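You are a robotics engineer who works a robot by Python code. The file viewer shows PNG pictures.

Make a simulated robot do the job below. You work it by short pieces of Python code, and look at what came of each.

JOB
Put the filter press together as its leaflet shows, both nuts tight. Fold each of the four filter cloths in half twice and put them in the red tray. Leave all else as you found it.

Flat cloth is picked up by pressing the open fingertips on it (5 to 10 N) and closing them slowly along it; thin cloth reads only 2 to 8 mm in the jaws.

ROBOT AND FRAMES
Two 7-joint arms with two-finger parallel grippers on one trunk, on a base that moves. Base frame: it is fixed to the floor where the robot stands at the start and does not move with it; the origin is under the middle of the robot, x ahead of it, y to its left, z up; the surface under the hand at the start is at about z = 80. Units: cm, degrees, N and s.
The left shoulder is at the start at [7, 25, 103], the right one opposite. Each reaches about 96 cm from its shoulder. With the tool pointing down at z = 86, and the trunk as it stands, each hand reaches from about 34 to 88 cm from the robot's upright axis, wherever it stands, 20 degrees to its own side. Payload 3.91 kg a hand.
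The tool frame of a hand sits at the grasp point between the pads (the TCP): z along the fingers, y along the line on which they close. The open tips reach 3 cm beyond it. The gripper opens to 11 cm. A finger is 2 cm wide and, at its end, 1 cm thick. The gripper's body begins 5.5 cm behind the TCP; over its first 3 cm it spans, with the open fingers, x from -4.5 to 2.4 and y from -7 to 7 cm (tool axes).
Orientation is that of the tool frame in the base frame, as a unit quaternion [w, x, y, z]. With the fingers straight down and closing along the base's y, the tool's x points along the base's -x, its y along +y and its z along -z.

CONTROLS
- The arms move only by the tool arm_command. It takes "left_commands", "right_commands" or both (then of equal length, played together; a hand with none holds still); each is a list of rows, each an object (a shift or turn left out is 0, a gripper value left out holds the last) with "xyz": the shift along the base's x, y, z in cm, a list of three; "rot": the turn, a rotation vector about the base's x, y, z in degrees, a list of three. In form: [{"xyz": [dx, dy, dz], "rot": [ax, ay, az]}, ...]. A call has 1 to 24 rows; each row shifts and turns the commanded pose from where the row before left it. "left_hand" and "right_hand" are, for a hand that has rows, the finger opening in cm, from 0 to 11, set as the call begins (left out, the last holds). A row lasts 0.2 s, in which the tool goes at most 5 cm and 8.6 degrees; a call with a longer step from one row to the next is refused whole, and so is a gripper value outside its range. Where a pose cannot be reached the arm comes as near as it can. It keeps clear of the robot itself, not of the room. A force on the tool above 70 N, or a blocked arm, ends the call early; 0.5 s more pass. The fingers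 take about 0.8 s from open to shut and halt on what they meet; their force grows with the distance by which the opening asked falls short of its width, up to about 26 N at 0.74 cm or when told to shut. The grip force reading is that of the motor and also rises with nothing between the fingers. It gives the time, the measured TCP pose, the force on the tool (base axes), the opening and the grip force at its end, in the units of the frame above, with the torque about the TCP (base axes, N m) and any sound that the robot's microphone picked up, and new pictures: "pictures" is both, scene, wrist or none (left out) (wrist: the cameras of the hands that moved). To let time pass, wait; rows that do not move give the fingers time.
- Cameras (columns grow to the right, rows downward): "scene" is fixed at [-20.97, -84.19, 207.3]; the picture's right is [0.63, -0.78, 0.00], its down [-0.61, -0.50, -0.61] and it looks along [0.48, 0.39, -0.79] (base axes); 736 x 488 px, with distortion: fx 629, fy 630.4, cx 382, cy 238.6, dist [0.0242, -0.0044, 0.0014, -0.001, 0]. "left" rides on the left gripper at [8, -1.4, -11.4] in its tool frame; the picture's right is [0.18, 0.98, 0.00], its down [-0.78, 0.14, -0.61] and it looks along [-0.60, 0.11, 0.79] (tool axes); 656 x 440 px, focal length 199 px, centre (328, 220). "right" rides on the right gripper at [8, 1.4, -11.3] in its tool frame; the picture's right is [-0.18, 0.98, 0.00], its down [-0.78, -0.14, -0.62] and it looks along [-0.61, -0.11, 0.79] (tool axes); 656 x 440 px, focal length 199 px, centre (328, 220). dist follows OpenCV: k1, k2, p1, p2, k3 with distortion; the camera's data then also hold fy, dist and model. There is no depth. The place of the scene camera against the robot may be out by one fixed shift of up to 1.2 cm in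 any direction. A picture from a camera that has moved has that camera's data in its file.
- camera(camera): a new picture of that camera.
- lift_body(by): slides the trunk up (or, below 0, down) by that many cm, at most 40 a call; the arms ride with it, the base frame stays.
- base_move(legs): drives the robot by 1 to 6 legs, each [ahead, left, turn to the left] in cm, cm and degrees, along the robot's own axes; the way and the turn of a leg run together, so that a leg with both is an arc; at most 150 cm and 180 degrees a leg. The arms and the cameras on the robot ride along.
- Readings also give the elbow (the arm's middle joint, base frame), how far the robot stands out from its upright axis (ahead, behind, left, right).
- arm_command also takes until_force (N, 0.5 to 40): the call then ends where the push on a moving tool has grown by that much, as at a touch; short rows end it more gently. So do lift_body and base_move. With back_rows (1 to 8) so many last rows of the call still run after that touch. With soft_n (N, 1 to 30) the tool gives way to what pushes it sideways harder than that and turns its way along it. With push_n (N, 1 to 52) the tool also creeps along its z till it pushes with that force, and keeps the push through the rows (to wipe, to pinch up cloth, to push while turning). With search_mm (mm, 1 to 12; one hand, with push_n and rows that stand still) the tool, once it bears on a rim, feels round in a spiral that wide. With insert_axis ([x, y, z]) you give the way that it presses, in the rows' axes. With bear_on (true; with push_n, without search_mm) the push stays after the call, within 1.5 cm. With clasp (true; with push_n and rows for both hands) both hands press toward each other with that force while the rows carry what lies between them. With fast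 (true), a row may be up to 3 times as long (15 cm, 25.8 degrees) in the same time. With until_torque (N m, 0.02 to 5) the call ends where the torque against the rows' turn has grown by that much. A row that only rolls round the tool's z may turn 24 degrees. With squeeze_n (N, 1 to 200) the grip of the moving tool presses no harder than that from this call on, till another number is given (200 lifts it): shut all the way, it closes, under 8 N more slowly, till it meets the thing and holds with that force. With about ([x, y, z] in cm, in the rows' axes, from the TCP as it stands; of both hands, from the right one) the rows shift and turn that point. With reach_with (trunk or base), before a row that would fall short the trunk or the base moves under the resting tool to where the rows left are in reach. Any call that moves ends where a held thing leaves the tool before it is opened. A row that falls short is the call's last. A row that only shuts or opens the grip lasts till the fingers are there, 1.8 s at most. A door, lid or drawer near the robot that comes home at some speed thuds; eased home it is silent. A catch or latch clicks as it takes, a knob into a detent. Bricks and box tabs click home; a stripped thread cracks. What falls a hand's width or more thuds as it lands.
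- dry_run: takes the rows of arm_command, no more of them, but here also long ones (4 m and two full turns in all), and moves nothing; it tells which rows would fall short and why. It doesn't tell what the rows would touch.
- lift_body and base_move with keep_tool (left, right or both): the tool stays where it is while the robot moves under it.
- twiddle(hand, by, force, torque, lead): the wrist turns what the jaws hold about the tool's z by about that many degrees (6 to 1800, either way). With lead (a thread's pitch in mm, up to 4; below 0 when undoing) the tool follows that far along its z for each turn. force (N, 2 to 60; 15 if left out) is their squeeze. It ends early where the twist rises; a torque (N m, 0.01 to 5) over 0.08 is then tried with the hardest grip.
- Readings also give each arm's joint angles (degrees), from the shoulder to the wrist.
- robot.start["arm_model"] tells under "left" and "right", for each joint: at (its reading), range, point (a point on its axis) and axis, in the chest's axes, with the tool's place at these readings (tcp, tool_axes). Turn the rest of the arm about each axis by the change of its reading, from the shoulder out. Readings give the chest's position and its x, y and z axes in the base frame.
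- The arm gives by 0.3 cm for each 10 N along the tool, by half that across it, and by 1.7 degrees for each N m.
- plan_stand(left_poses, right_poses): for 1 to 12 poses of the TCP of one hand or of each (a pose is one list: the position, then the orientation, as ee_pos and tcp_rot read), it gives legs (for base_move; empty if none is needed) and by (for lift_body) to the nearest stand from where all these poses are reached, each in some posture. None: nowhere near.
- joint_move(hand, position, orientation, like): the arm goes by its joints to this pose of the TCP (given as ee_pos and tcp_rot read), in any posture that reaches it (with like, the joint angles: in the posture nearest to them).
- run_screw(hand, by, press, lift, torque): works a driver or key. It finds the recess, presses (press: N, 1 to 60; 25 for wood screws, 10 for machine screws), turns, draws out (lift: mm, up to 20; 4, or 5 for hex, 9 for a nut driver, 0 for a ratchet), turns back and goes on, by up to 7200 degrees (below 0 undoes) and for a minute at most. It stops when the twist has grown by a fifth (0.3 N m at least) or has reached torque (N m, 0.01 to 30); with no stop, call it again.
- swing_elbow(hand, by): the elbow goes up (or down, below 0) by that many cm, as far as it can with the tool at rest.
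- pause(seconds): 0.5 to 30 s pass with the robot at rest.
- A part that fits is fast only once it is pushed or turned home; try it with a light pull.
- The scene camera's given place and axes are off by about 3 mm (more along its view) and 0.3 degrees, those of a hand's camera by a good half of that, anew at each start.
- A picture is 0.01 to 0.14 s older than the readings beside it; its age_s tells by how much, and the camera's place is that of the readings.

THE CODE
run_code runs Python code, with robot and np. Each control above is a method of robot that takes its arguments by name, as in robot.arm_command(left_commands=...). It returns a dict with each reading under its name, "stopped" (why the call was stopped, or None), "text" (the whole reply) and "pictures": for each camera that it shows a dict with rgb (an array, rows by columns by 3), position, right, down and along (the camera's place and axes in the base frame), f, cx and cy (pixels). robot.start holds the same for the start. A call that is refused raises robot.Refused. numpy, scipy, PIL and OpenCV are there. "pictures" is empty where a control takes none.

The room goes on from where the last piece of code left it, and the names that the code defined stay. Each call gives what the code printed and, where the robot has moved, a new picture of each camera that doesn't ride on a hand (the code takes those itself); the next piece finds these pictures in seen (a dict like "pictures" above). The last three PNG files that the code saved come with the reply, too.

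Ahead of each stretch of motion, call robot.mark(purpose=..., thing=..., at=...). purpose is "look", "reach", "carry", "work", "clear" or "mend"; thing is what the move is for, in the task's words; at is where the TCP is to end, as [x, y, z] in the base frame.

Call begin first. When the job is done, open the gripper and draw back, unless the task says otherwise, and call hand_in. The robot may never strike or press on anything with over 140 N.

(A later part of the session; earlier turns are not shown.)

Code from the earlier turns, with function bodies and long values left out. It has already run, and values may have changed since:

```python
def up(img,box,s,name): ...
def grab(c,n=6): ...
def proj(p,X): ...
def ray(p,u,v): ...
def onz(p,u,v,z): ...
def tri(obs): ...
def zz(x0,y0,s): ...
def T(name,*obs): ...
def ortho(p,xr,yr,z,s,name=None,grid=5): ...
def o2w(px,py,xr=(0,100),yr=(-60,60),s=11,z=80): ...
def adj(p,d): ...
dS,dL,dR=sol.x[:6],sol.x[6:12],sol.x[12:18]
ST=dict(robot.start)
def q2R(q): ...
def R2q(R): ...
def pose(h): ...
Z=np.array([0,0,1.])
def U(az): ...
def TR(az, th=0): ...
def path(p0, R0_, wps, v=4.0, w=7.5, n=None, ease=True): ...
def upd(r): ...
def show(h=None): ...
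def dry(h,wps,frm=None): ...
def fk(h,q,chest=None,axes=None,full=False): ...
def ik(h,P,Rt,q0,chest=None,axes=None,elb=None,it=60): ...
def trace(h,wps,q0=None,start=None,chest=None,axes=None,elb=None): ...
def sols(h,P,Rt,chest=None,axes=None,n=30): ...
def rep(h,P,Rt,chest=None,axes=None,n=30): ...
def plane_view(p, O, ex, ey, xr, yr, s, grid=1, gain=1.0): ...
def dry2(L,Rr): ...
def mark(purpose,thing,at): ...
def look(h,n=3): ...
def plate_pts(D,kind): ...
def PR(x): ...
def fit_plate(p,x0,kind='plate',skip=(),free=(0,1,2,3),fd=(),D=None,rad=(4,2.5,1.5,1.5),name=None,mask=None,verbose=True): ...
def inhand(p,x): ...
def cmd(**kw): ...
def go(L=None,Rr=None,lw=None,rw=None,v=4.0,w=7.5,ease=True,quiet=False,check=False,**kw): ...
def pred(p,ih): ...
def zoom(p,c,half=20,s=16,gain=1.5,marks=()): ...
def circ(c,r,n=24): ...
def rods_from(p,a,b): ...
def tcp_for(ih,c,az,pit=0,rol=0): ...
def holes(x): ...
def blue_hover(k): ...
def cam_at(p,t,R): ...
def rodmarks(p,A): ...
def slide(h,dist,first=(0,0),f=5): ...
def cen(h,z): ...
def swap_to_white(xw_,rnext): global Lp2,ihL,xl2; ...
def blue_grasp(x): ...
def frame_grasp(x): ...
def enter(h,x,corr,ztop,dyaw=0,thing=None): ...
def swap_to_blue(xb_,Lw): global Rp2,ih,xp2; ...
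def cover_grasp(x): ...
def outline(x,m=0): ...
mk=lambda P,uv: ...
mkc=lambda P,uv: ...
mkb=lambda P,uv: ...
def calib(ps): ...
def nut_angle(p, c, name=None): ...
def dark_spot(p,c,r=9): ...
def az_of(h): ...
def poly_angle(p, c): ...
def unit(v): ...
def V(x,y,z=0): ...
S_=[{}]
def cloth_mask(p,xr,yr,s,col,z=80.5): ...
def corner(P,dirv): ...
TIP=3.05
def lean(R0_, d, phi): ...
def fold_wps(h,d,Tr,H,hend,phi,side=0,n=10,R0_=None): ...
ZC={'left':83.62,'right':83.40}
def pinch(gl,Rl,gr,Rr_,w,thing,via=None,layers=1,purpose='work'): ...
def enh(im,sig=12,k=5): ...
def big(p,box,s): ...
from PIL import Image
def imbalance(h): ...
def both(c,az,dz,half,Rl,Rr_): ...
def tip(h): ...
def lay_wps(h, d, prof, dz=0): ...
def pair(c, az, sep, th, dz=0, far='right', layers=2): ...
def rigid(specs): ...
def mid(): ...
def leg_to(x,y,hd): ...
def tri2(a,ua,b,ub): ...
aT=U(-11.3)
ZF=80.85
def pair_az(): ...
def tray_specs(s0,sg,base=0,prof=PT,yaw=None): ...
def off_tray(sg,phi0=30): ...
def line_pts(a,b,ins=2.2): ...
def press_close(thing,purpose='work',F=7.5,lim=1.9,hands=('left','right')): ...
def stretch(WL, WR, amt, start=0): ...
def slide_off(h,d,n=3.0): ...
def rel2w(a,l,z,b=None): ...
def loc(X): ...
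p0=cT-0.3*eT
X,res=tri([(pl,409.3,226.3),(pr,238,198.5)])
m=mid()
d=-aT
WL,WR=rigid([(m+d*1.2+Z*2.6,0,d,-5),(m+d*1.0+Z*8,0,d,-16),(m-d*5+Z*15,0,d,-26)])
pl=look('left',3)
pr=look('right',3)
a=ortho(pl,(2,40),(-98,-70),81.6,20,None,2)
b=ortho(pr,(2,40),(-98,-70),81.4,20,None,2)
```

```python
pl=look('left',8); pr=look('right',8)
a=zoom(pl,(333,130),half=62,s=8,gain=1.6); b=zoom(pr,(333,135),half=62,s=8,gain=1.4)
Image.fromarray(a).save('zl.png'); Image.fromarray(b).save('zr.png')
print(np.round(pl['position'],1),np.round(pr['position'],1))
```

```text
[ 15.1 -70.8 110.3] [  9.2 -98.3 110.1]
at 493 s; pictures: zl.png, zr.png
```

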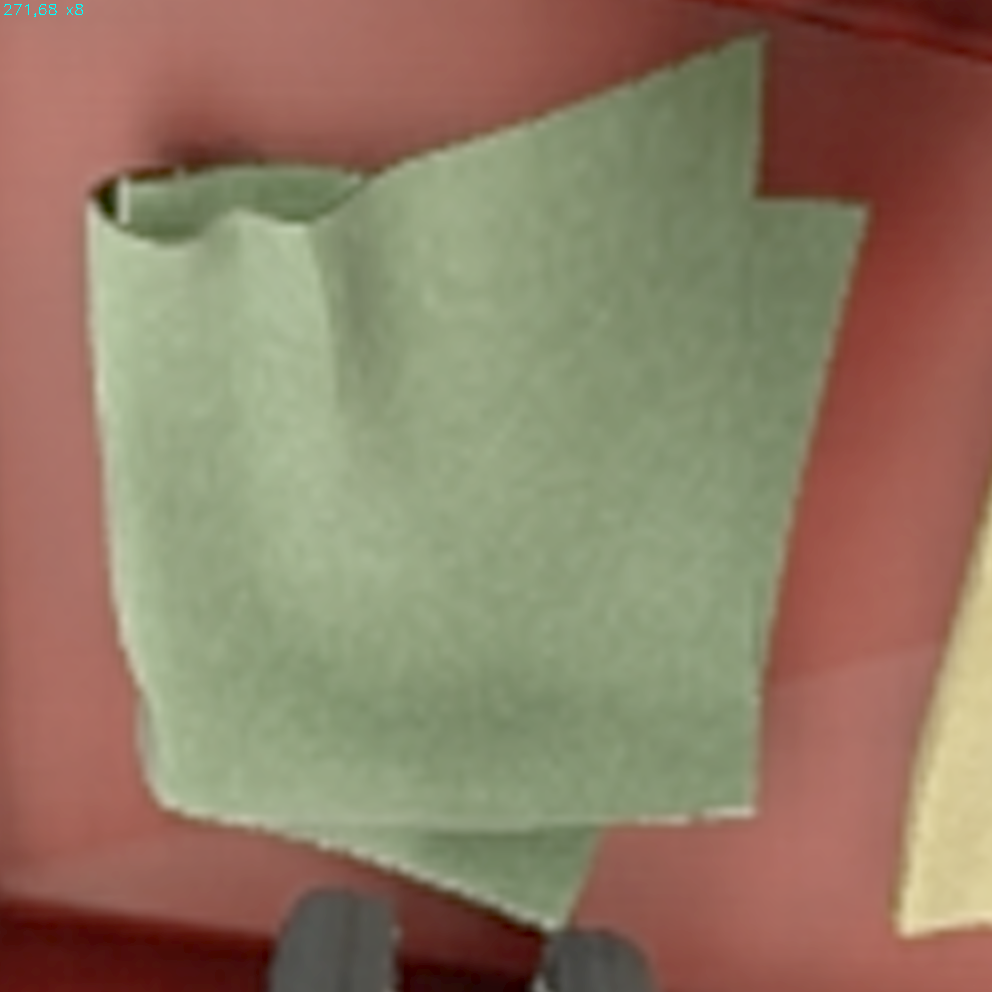

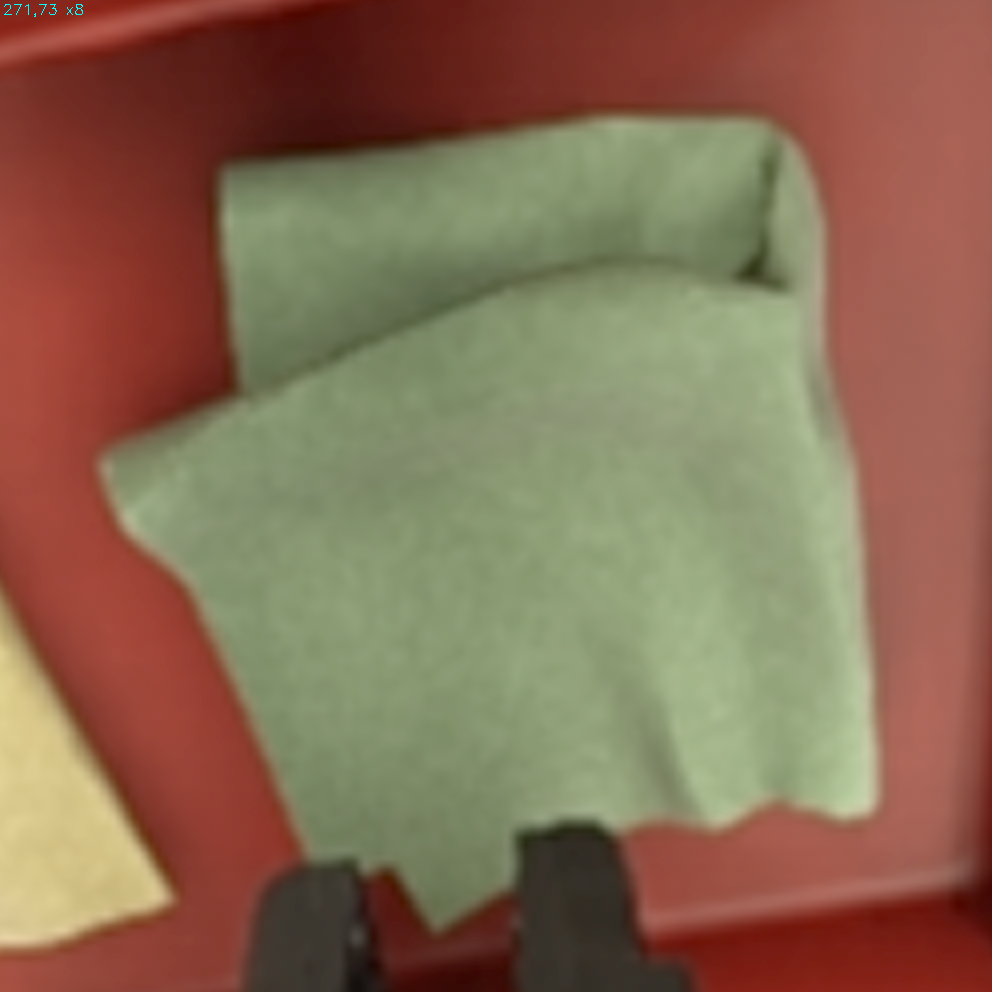

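```python
def Lq(u,v): return (pl,271+u/8,68+v/8)
def Rq(u,v): return (pr,271+u/8,73+v/8)
for n,o in [('T end',[Lq(755,812),Rq(112,480)]),('B end',[Lq(565,922),Rq(222,180)]),('T near',[Lq(165,805),Rq(800,290)]),('T mid',[Lq(450,830),Rq(500,310)]),('Touter',[Lq(766,35),Rq(438,932)]),('nearL',[Lq(90,200),Rq(878,810)]),('pleat',[Lq(305,228),Rq(715,828)]),('yellow NR',[Lq(905,935),(pr,150+303/3,20+(955-660)/3)])]:
    X,res=tri(o); print(n,np.round(X,1),res)
for n,q,z in [('B edge mid',Rq(520,125),81.7),('B near',Rq(780,125),81.9),('B far edge',Rq(243,395),81.2),('Tinner',Lq(868,207),81.2)]: print(n,np.round(onz(*q,z),1))
```

```text
T end [ 19.2 -89.   82.8] [array([-3. , -0.9]), array([-3.4,  1.2])]
B end [ 15.4 -92.1  82.2] [array([-3.1, -0.7]), array([-4.2,  1.4])]
T near [  7.6 -87.9  84.2] [array([-3.4, -0.2]), array([-4.3,  0.8])]
T mid [ 12.5 -89.1  83.2] [array([-6.4, -0.8]), array([-7.9,  2.4])]
Touter [ 18.2 -76.5  81.5] [array([-3.3, -0.8]), array([-2.1,  0.6])]
nearL [  8.3 -77.8  83.9] [array([-3.6, -0.4]), array([-2.7,  0.2])]
pleat [ 11.4 -78.3  83.5] [array([-3.2, -0.5]), array([-2.4,  0.4])]
yellow NR [ 22.6 -92.3  82.4] [array([-3.8, -1.4]), array([-4.8,  2. ])]
B edge mid [ 10.4 -90.8  81.7]
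B near [  6.7 -89.3  81.9]
B far edge [ 16.3 -88.8  81.2]
Tinner [ 20.5 -79.   81.2]
at 493 s; pictures: none, as the robot has not moved
```

```python
RL=pose('left')[1]; RR_=pose('right')[1]
def tp(t,R): return (np.array(t,float)-TIP*R[:,2],R)
WL=[tp((11.3,-80,87.5),RL),tp((10.7,-80.1,83.9),RL),tp((10.0,-80.3,82.7),RL)]
WR=[tp((10.4,-87.4,87.5),RR_),tp((9.8,-87.3,84.0),RR_),tp((8.2,-87.7,82.7),RR_)]
WL2=[tp((9.3,-80.5,81.7),RL)]; WR2=[tp((6.8,-88.1,81.5),RR_)]
print(dry2(WL+WL2,WR+WR2))
mark('mend','green filter cloth',WR2[-1][0])
go(L=WL[:2],Rr=WR[:2],lw=0,rw=0,v=3,check=True,quiet=True)
go(L=WL[2:],Rr=WR[2:],v=0.7,check=True)
pl=look('left',4); pr=look('right',4)
Image.fromarray(np.hstack([zoom(pl,(370,170),half=100,s=4,gain=2),zoom(pr,(290,170),half=100,s=4,gain=2)])).save('lr.png')
a=ortho(pl,(2,28),(-96,-70),82,24,None,2); b=ortho(pr,(2,28),(-96,-70),82,24,None,2)
Image.fromarray((255*(np.hstack([a,b])/255.)**0.7).astype(np.uint8)).save('o.png')
```

```text
every row is in reach
left pos [10.12, -79.76, 85.67] F [0.2, 0.2, -0.2] M [-0.05, 0.05, 0.0] w 0.0 20.6 j [96.2, 6.5, -112.4, 109.6, 82.8, -58.2, 28.3] elb [29.8, -47.81, 118.81]
t 496.6 stopped None chest [-24.05, -52.87, 115.14]
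right pos [8.1, -88.22, 85.73] F [-0.2, 0.3, 0.7] M [-0.05, -0.03, 0.01] w 0.0 3.6 j [77.7, 52.7, -93.7, 124.1, -98.6, 74.5, 148.5] elb [-19.41, -116.6, 109.6]
t 496.6 stopped None chest [-24.05, -52.87, 115.14]
at 497 s; pictures: scene, lr.png, o.png
```

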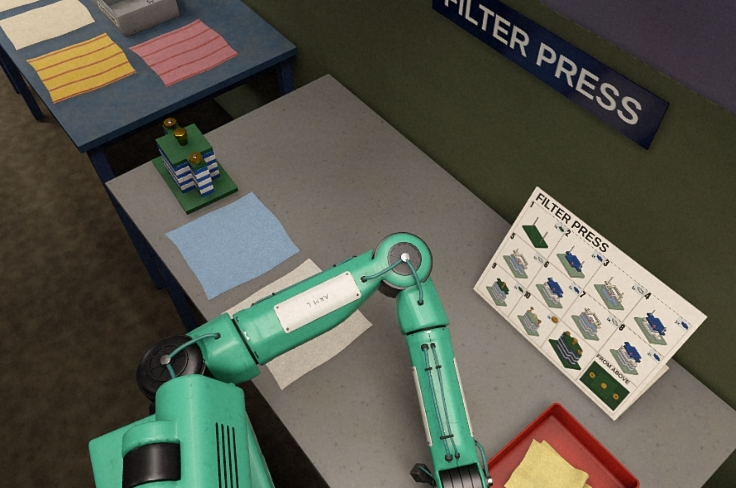

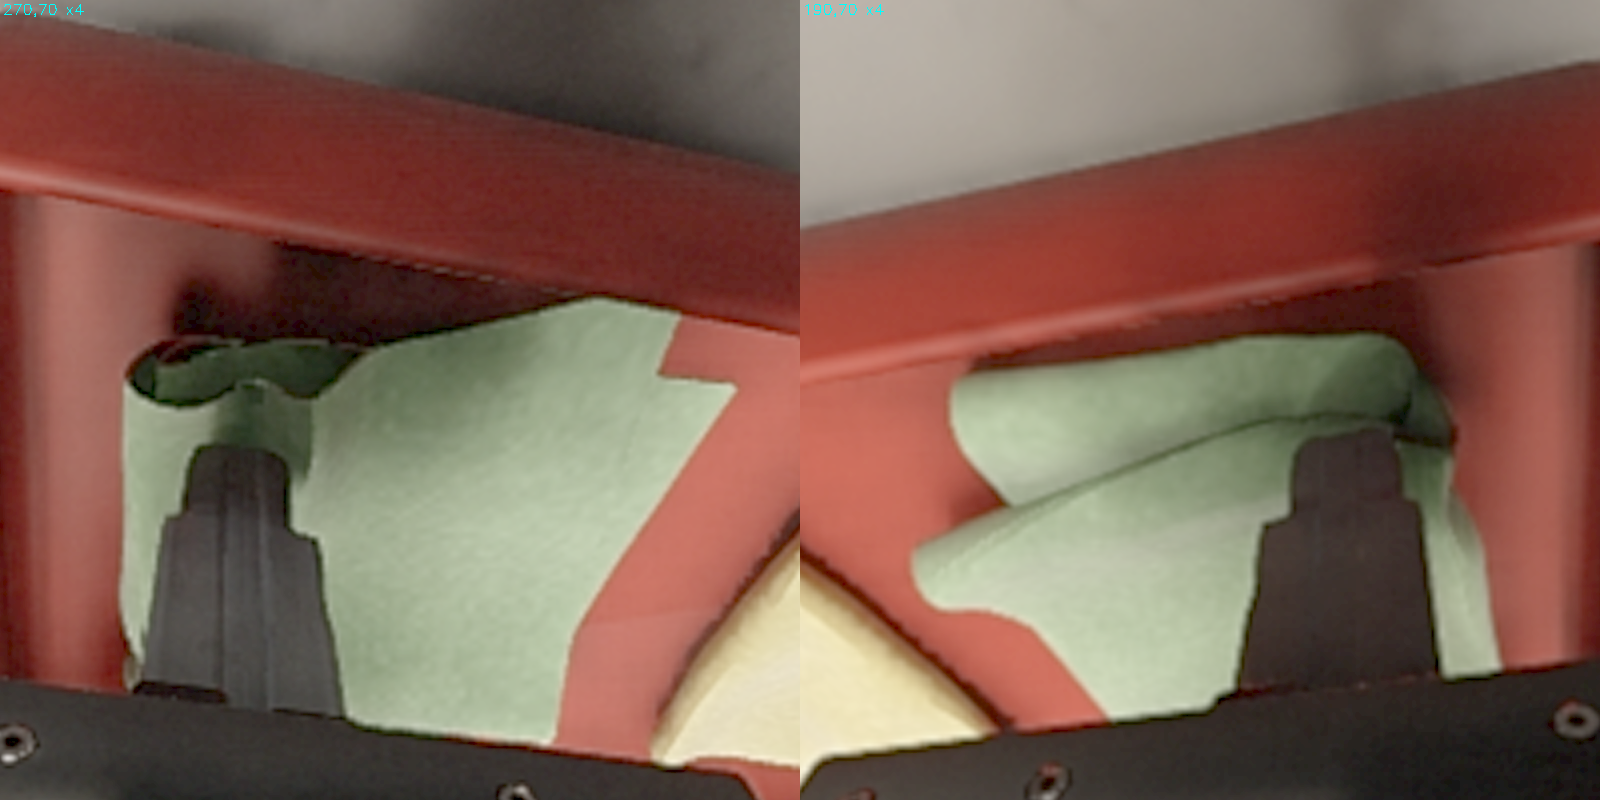

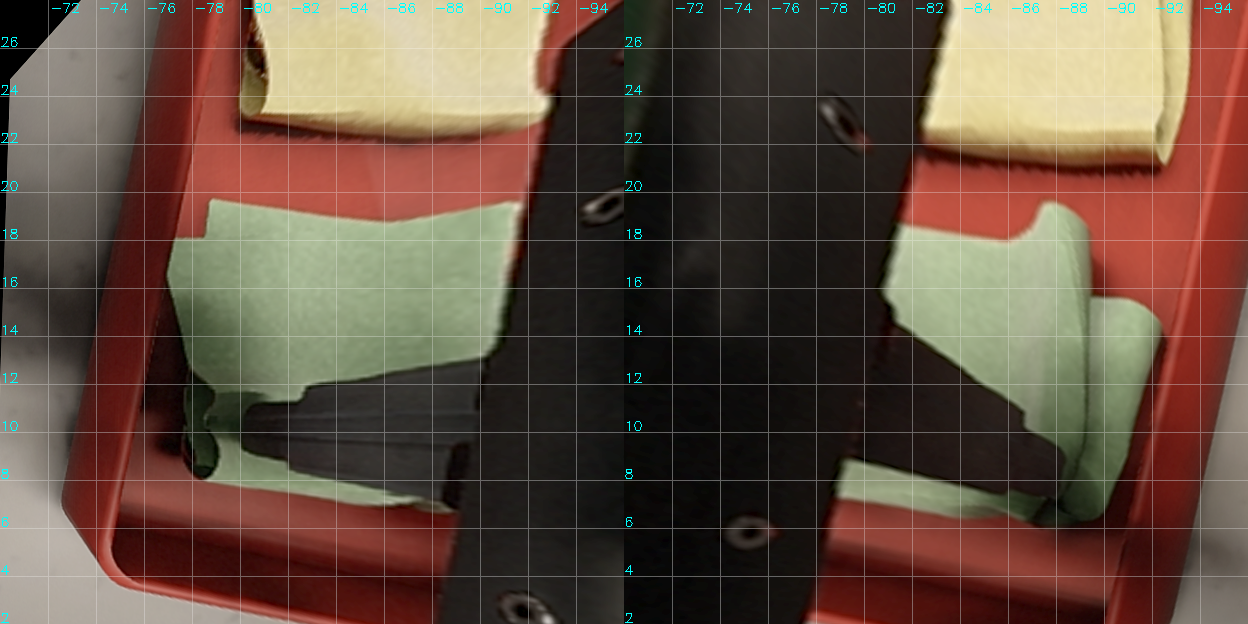

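```python
go(L=[tp((9.6,-80.4,82.1),RL),tp((9.2,-80.5,81.8),RL)],Rr=[tp((7.4,-87.9,82.0),RR_),tp((6.2,-88.2,81.7),RR_)],v=0.6,check=True)
pl=look('left',4); pr=look('right',4)
Image.fromarray(np.hstack([zoom(pl,(370,170),half=100,s=4,gain=2),zoom(pr,(290,170),half=100,s=4,gain=2)])).save('lr.png')
a=ortho(pl,(2,28),(-96,-70),82,24,None,2); b=ortho(pr,(2,28),(-96,-70),82,24,None,2)
Image.fromarray((255*(np.hstack([a,b])/255.)**0.7).astype(np.uint8)).save('o.png')
```

```text
left pos [9.29, -79.97, 84.8] F [0.0, 0.2, -0.3] M [-0.04, 0.02, 0.0] w 0.0 19.9 j [95.5, 5.2, -113.0, 109.2, 81.7, -58.3, 29.3] elb [29.49, -48.69, 118.2]
t 498.5 stopped None chest [-24.06, -52.85, 115.15]
right pos [6.07, -88.73, 84.73] F [0.2, 0.3, 1.6] M [-0.03, -0.05, -0.01] w 0.0 3.6 j [77.1, 55.6, -95.5, 126.6, -100.6, 72.6, 148.3] elb [-21.4, -117.09, 109.6]
t 498.5 stopped None chest [-24.06, -52.85, 115.15]
at 499 s; pictures: scene, lr.png, o.png
```

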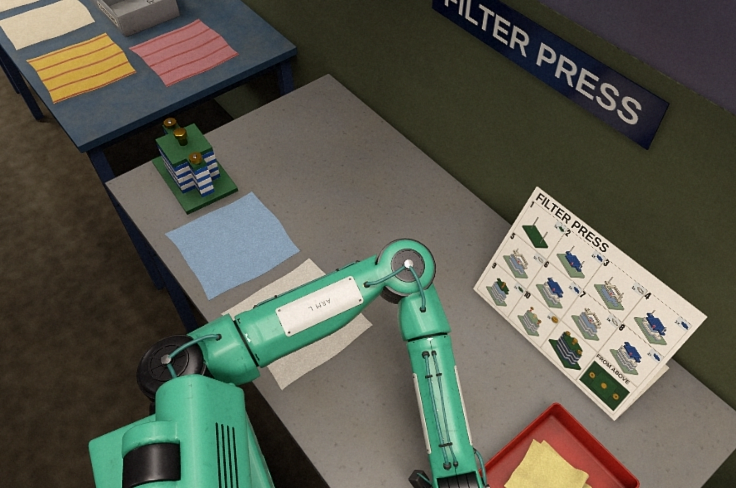

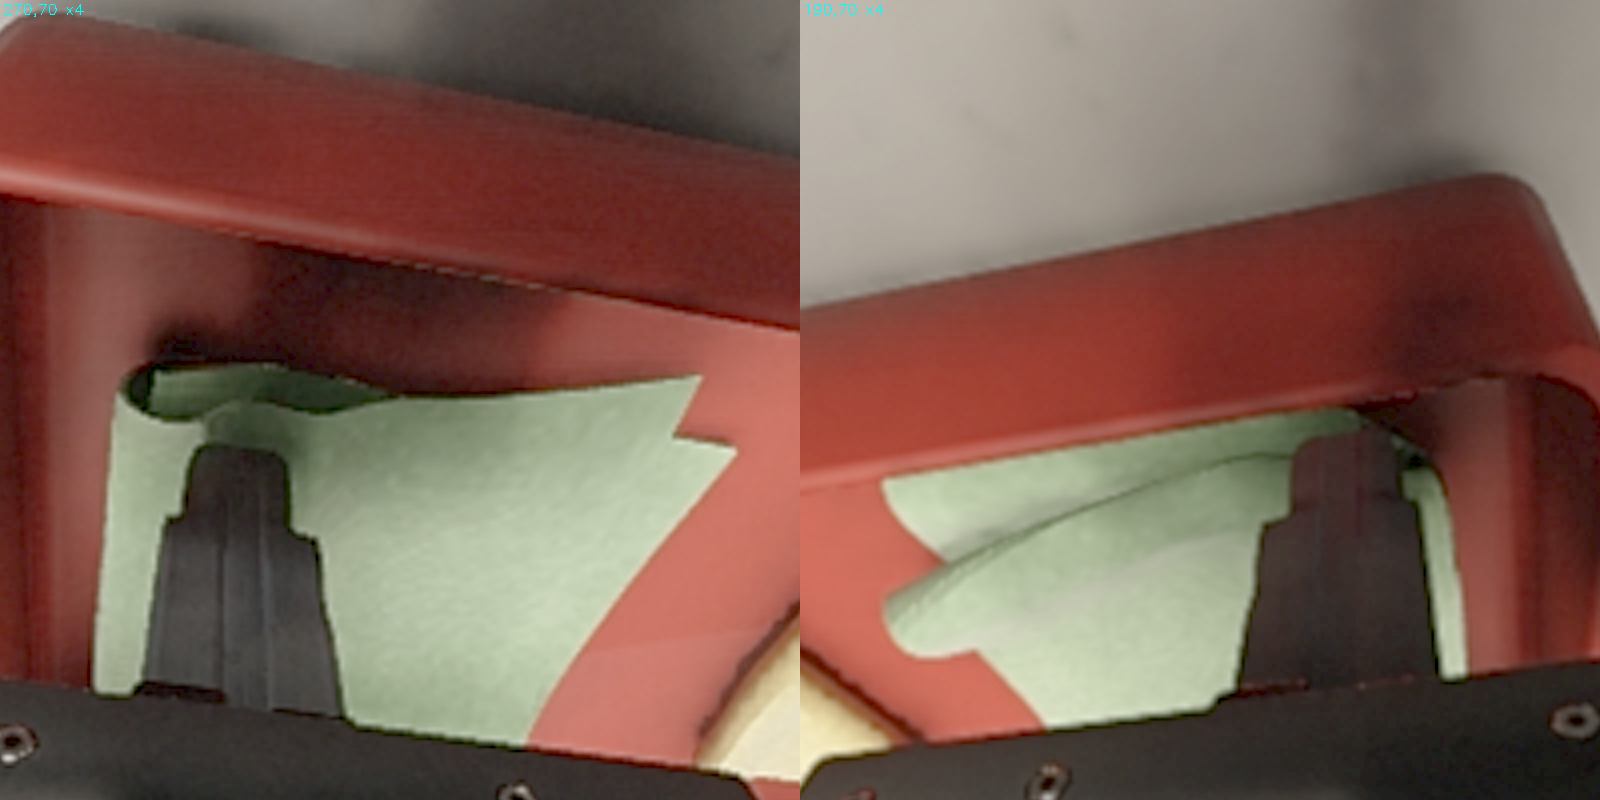

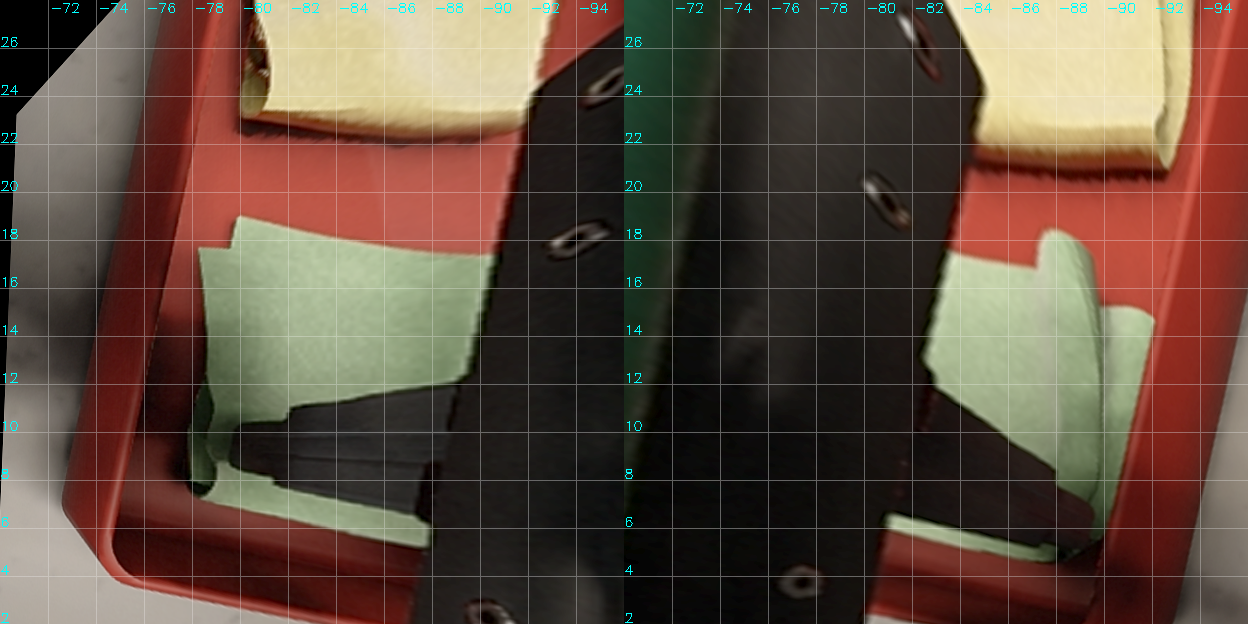

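```python
cmd(left_commands=S_*5,right_commands=S_*5,push_n=7); show(); print(tip('left'),tip('right'))
m=mid()
WL,WR=rigid([(m+Z*4,0,None,0),(V(13,-84.5,97),0,None,0)])
mark('clear','green filter cloth',WL[-1][0])
go(L=WL,Rr=WR,v=3,check=True,quiet=True)
pl=look('left',4); pr=look('right',4)
Image.fromarray(np.hstack([zoom(pl,(333,135),half=65,s=6,gain=1.6),zoom(pr,(333,135),half=65,s=6,gain=1.4)])).save('lr.png')
a=ortho(pl,(2,28),(-96,-70),81.8,24,None,2); b=ortho(pr,(2,28),(-96,-70),81.7,24,None,2)
Image.fromarray((255*(np.hstack([a,b])/255.)**0.7).astype(np.uint8)).save('o.png')
```

```text
left pos [9.24, -80.15, 84.14] F [0.3, 1.8, 6.7] M [0.02, 0.02, 0.0] w 0.0 20.7 j [94.7, 4.7, -113.4, 108.6, 81.1, -58.1, 29.4] elb [29.41, -49.01, 117.71]
right pos [5.99, -88.61, 84.23] F [-0.8, 0.2, 1.1] M [0.02, -0.05, -0.01] w 0.0 3.9 j [76.5, 55.5, -95.7, 126.4, -101.2, 72.2, 148.3] elb [-21.39, -117.01, 109.31]
t 499.7 stopped None chest [-24.07, -52.8, 115.17]
[  9.148 -80.676  81.137] [  6.118 -88.079  81.229]
at 502 s; pictures: scene, lr.png, o.png
```

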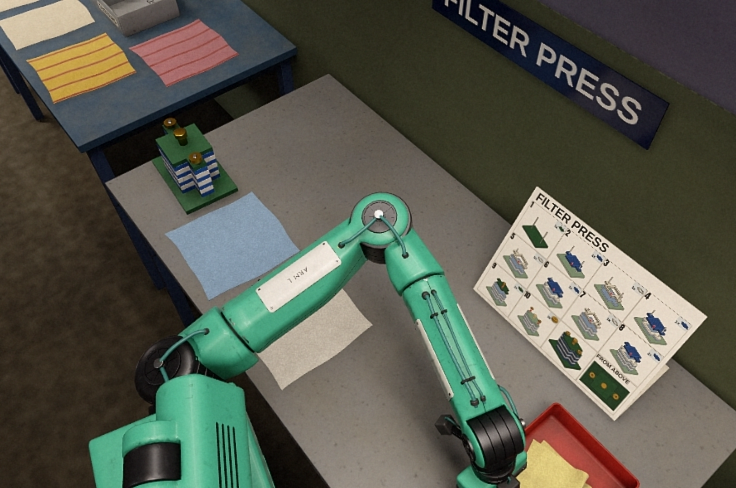

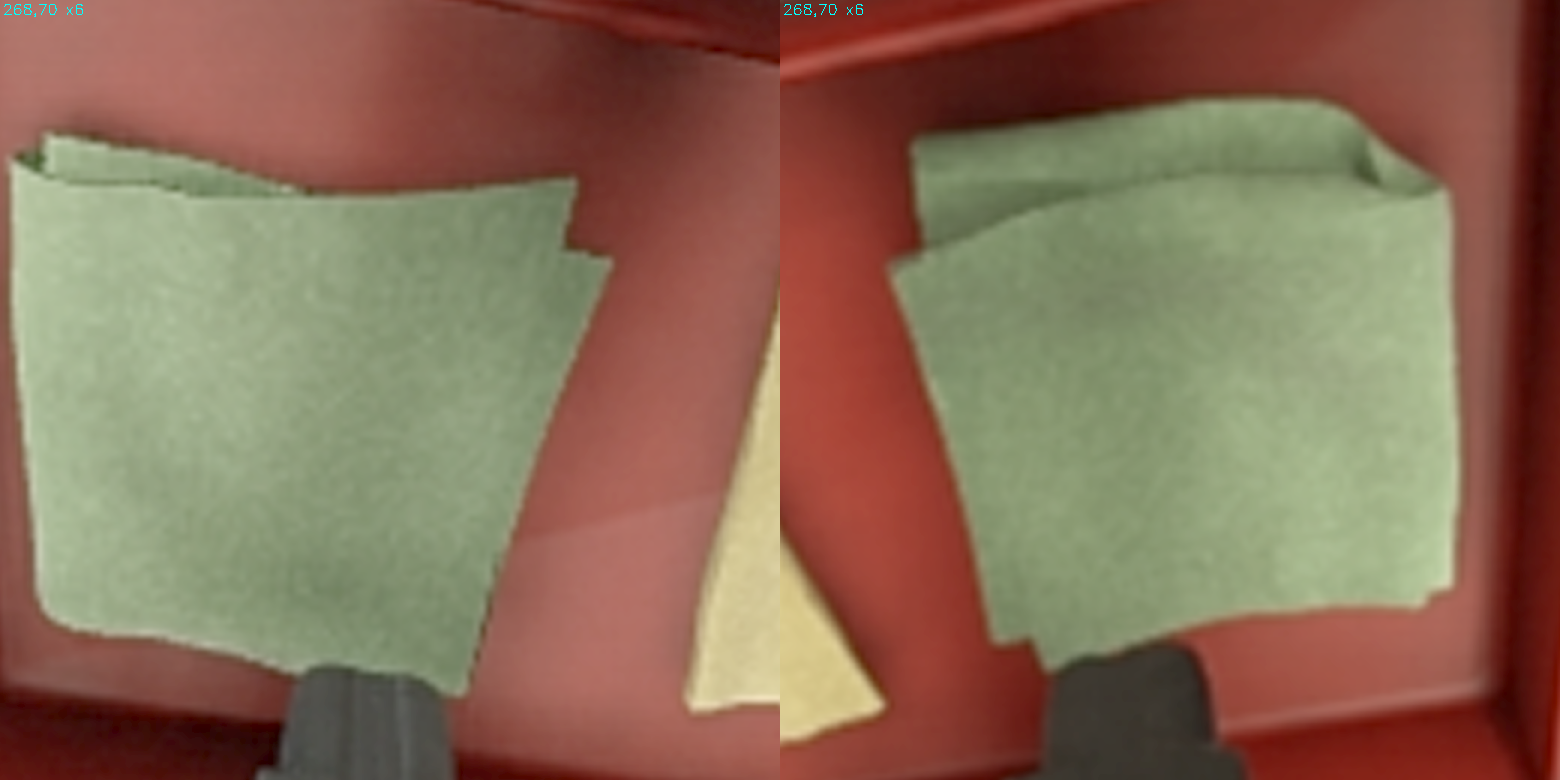

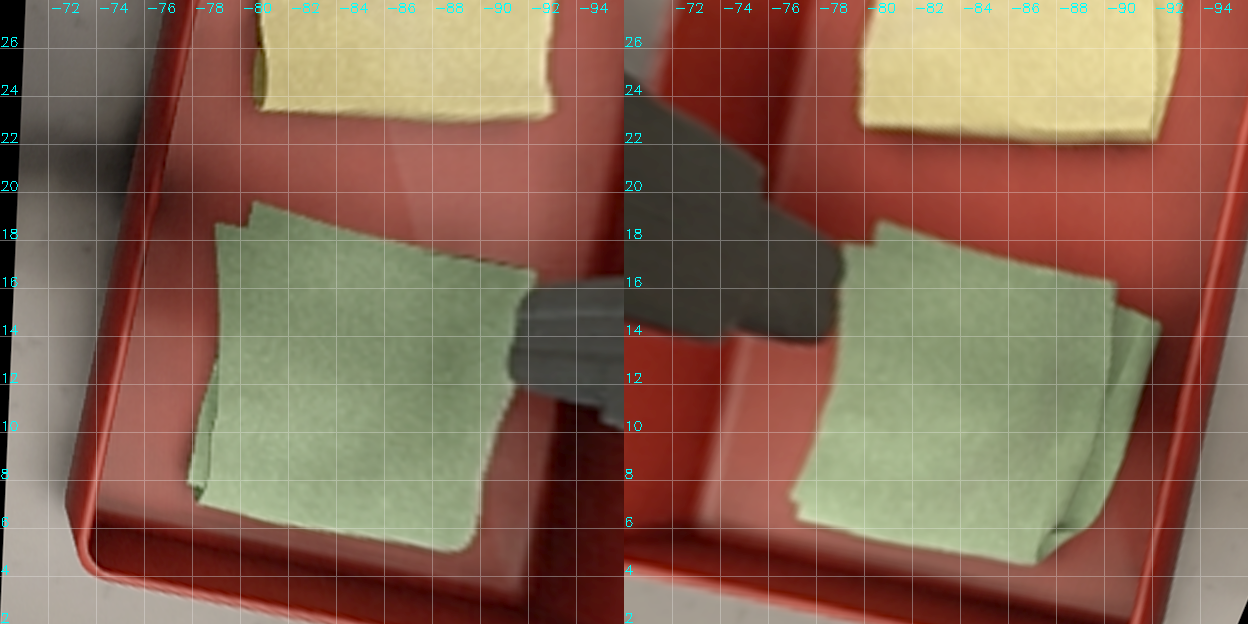

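```python
lg=leg_to(-21,-6,-14); print(lg)
mark('reach','white filter cloth',V(27,-12.5,91))
r=upd(robot.base_move(legs=[lg])); print(r['stopped'],ST['robot x, y, heading']); show()
Wc=np.array([(39.9,-13),(35,-37.2),(10.4,-32.5),(15.2,-8.2)])
gl,gr,az=line_pts((Wc[0]+Wc[3])/2,(Wc[1]+Wc[2])/2); print(gl,gr,az)
WL=[(gl+Z*91,TR(az))]; WR=[(gr+Z*91,TR(az-180))]
print(dry2(WL+[(gl+Z*83.7,None)],WR+[(gr+Z*83.5,None)]))
go(L=WL,Rr=WR,lw=4.2,rw=4.2,v=4,check=True)
p=adj(grab('scene',4),dS)
pl=look('left',3); pr=look('right',3)
a=ortho(pl,(6,44),(-42,-4),80.57,19,None,2); b=ortho(pr,(6,44),(-42,-4),80.35,19,None,2)
Image.fromarray((255*(np.hstack([a,b])/255.)**1.0).astype(np.uint8)).save('o.png')
```

```text
[-12.473238332856468, 44.993221918295774, 11.8]
None [-21.09, -8.01, -14.0]
left pos [22.68, -26.52, 99.69] F [-0.1, 0.4, -0.3] M [-0.05, 0.0, 0.0] w 0.0 20.4 j [106.1, 12.3, -101.4, 107.1, 99.6, -68.4, 16.1] elb [30.11, 12.49, 125.81]
right pos [21.32, -35.46, 100.03] F [-0.3, 0.1, 0.4] M [-0.02, -0.02, 0.0] w 0.0 3.7 j [91.8, 50.2, -86.0, 120.7, -81.2, 85.4, 147.5] elb [-1.01, -68.41, 116.21]
t 504.9 stopped None chest [-20.74, -7.61, 115.19]
[ 27.119 -12.757   0.   ] [ 23.131 -32.693   0.   ] 78.69006752597979
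every row is in reach
left pos [27.11, -12.75, 90.98] F [0.1, 0.1, -0.3] M [-0.03, 0.0, -0.01] w 4.19 0.0 j [102.4, 26.4, -111.9, 114.6, 93.6, -70.4, -2.1] elb [30.4, 22.31, 122.3]
t 506.6 stopped None chest [-20.7, -7.62, 115.16]
right pos [23.11, -32.74, 91.05] F [-0.4, 0.3, 0.1] M [-0.04, -0.05, 0.01] w 4.22 0.0 j [86.7, 40.6, -94.0, 117.8, -95.4, 85.7, 165.0] elb [4.51, -64.7, 113.19]
t 506.6 stopped None chest [-20.7, -7.62, 115.16]
at 507 s; pictures: scene, o.png
```

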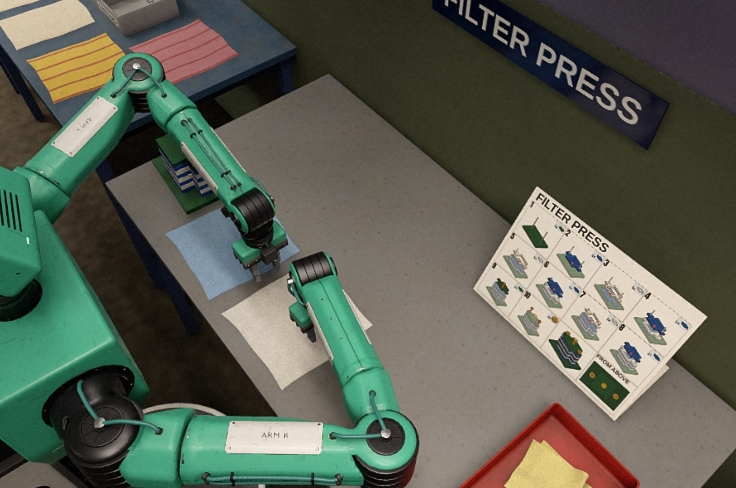

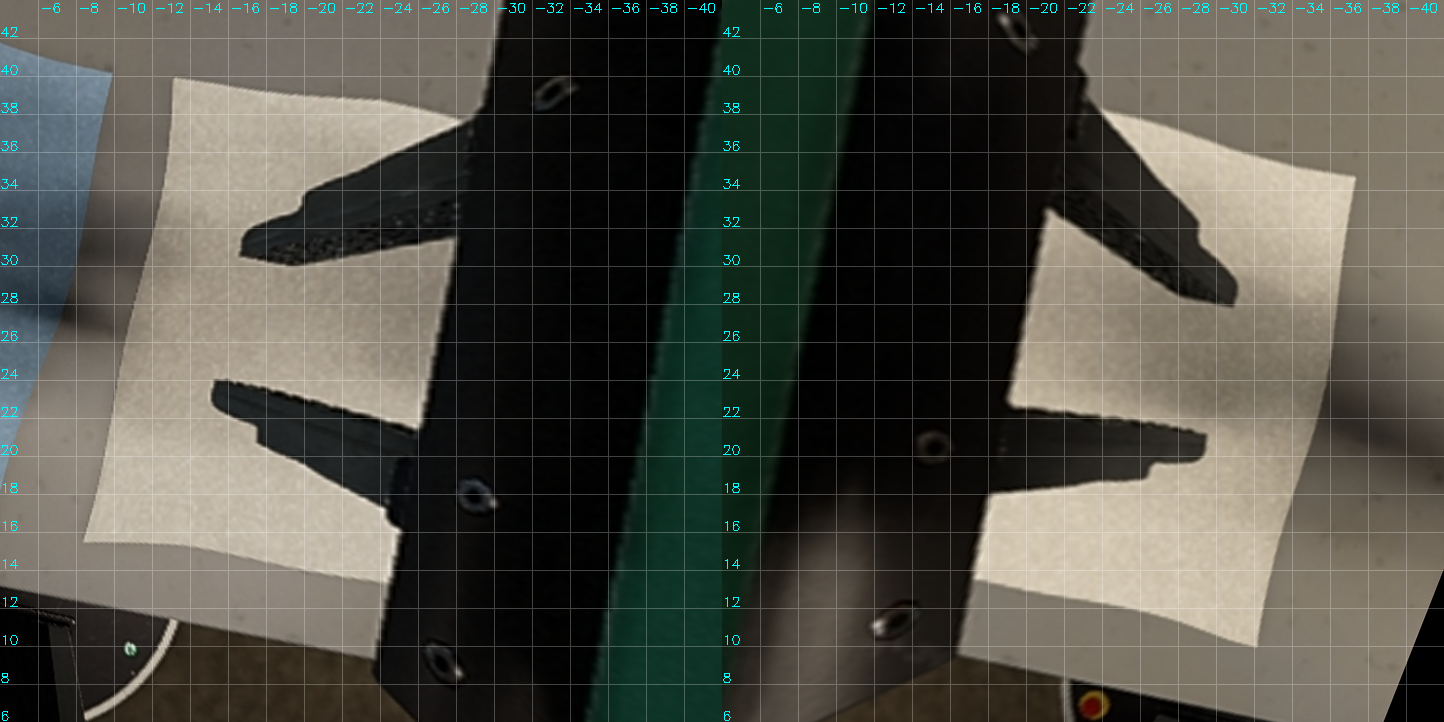

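```python
gl=V(27.05,-13.15,ZC['left']+0.1); gr=V(22.55,-33.15,ZC['right']+0.1); az=78
mark('reach','white filter cloth',gl)
go(L=[(gl+2*Z,TR(az)),(gl,None)],Rr=[(gr+2*Z,TR(az-180)),(gr,None)],v=3,quiet=True,check=True)
press_close('white filter cloth')
pl=look('left',3); pr=look('right',3)
a=ortho(pl,(6,44),(-42,-4),80.57,19,None,2); b=ortho(pr,(6,44),(-42,-4),80.35,19,None,2)
Image.fromarray(np.hstack([a,b])).save('o.png')
m=mid(); a0=pair_az(); print(m,a0)
azn=84; yaw=azn-a0; d=U(azn-90); p0=V(22.5,-25,0); z0=m[2]+0.12
PROF=[(2.5,10.5,4),(6.5,9.3,12),(10.5,6.8,22),(13.6,3.6,33),(15.4,1.25,42)]
sp=[(m+V(-0.1,0,5),0,None,0),(m+V(-0.8,-0.5,11),yaw*0.4,None,0),(p0+Z*(z0+12.5),yaw,None,0)]
sp2=[(p0+d*s+Z*(z0+hh),yaw,d,phi) for s,hh,phi in PROF]
WL,WR=rigid(sp+sp2); print(dry2(WL,WR))
```

```text
imb {'left': [0.46, 12.09], 'right': [0.84, 8.9]}
left pos [27.06, -13.19, 83.41] F [-0.4, 0.1, 5.8] M [-0.03, -0.02, 0.0] w 0.26 20.4 j [95.9, 23.9, -116.2, 111.7, 85.4, -65.9, -0.2] elb [31.2, 20.4, 117.81]
right pos [22.59, -33.1, 83.35] F [0.6, 0.7, 7.7] M [-0.07, -0.03, 0.02] w 0.26 20.4 j [80.4, 40.5, -98.3, 115.8, -103.2, 80.1, 165.4] elb [4.18, -64.6, 109.3]
t 512.1 stopped None chest [-20.81, -7.55, 114.82]
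[ 24.836 -23.144  80.33 ] 77.26070599360169
every row is in reach
at 512 s; pictures: scene, o.png
```

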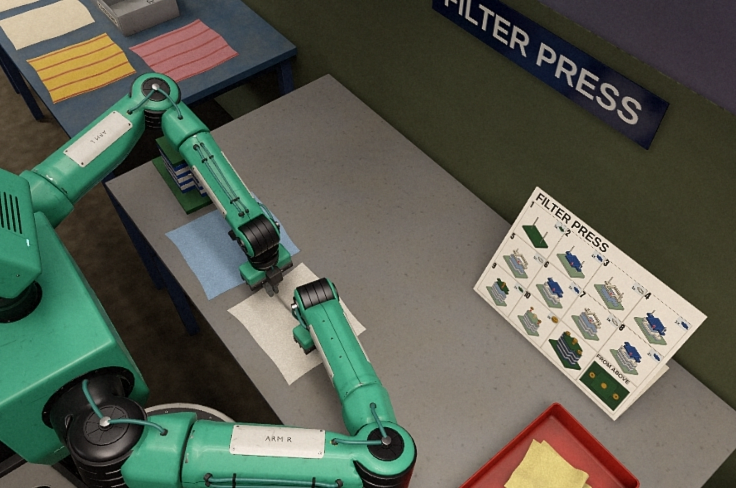

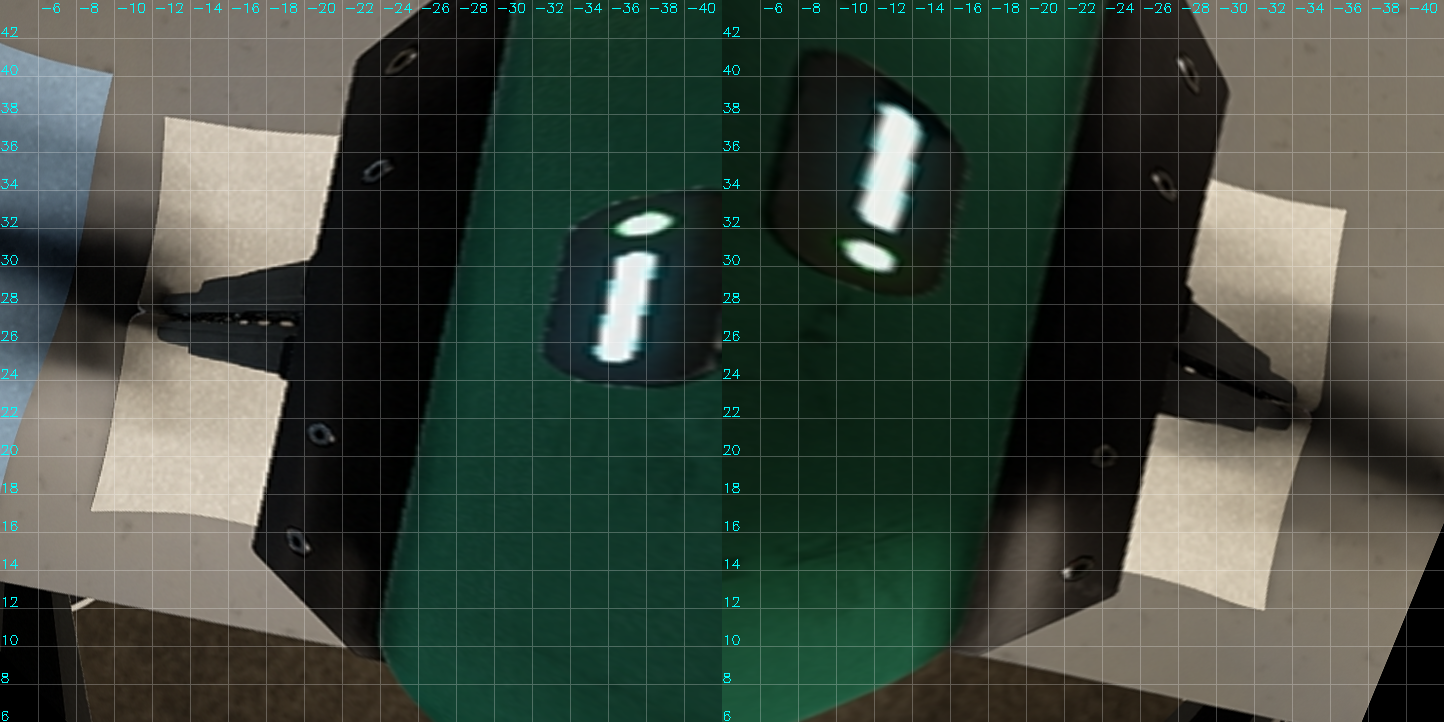

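```python
mark('work','white filter cloth',WL[-1][0])
go(L=WL[:3],Rr=WR[:3],v=2.6,w=6,check=True,quiet=True)
pl=look('left',1); pr=look('right',1); hang=np.hstack([zoom(pl,(328,150),half=60,s=4,gain=1.2),zoom(pr,(328,150),half=60,s=4,gain=1.2)])
go(L=WL[3:],Rr=WR[3:],v=2.0,w=5,check=True)
p=adj(grab('scene',4),dS); Image.fromarray(zoom(p,proj(p,V(32,-26,82)),half=60,s=8,gain=1.0)).save('z.png')
pl=look('left',3); pr=look('right',3)
Image.fromarray(np.vstack([hang,np.hstack([zoom(pl,(310,160),half=80,s=3,gain=1.2),zoom(pr,(346,160),half=80,s=3,gain=1.2)])])).save('lr.png')
```

```text
left pos [40.99, -16.73, 83.96] F [0.0, -1.0, -0.2] M [-0.1, 0.0, 0.07] w 0.26 20.1 j [81.9, 8.7, -104.2, 48.9, 124.5, -101.5, -42.0] elb [30.79, 9.8, 109.2]
t 517.4 stopped None chest [-20.59, -7.61, 115.27]
right pos [38.83, -36.9, 83.88] F [-0.4, 2.2, 0.4] M [-0.04, -0.13, 0.04] w 0.26 21.1 j [80.3, 9.8, -101.1, 41.6, -69.8, 112.6, 114.9] elb [16.5, -47.39, 108.3]
t 517.4 stopped None chest [-20.59, -7.61, 115.27]
at 518 s; pictures: scene, z.png, lr.png
```

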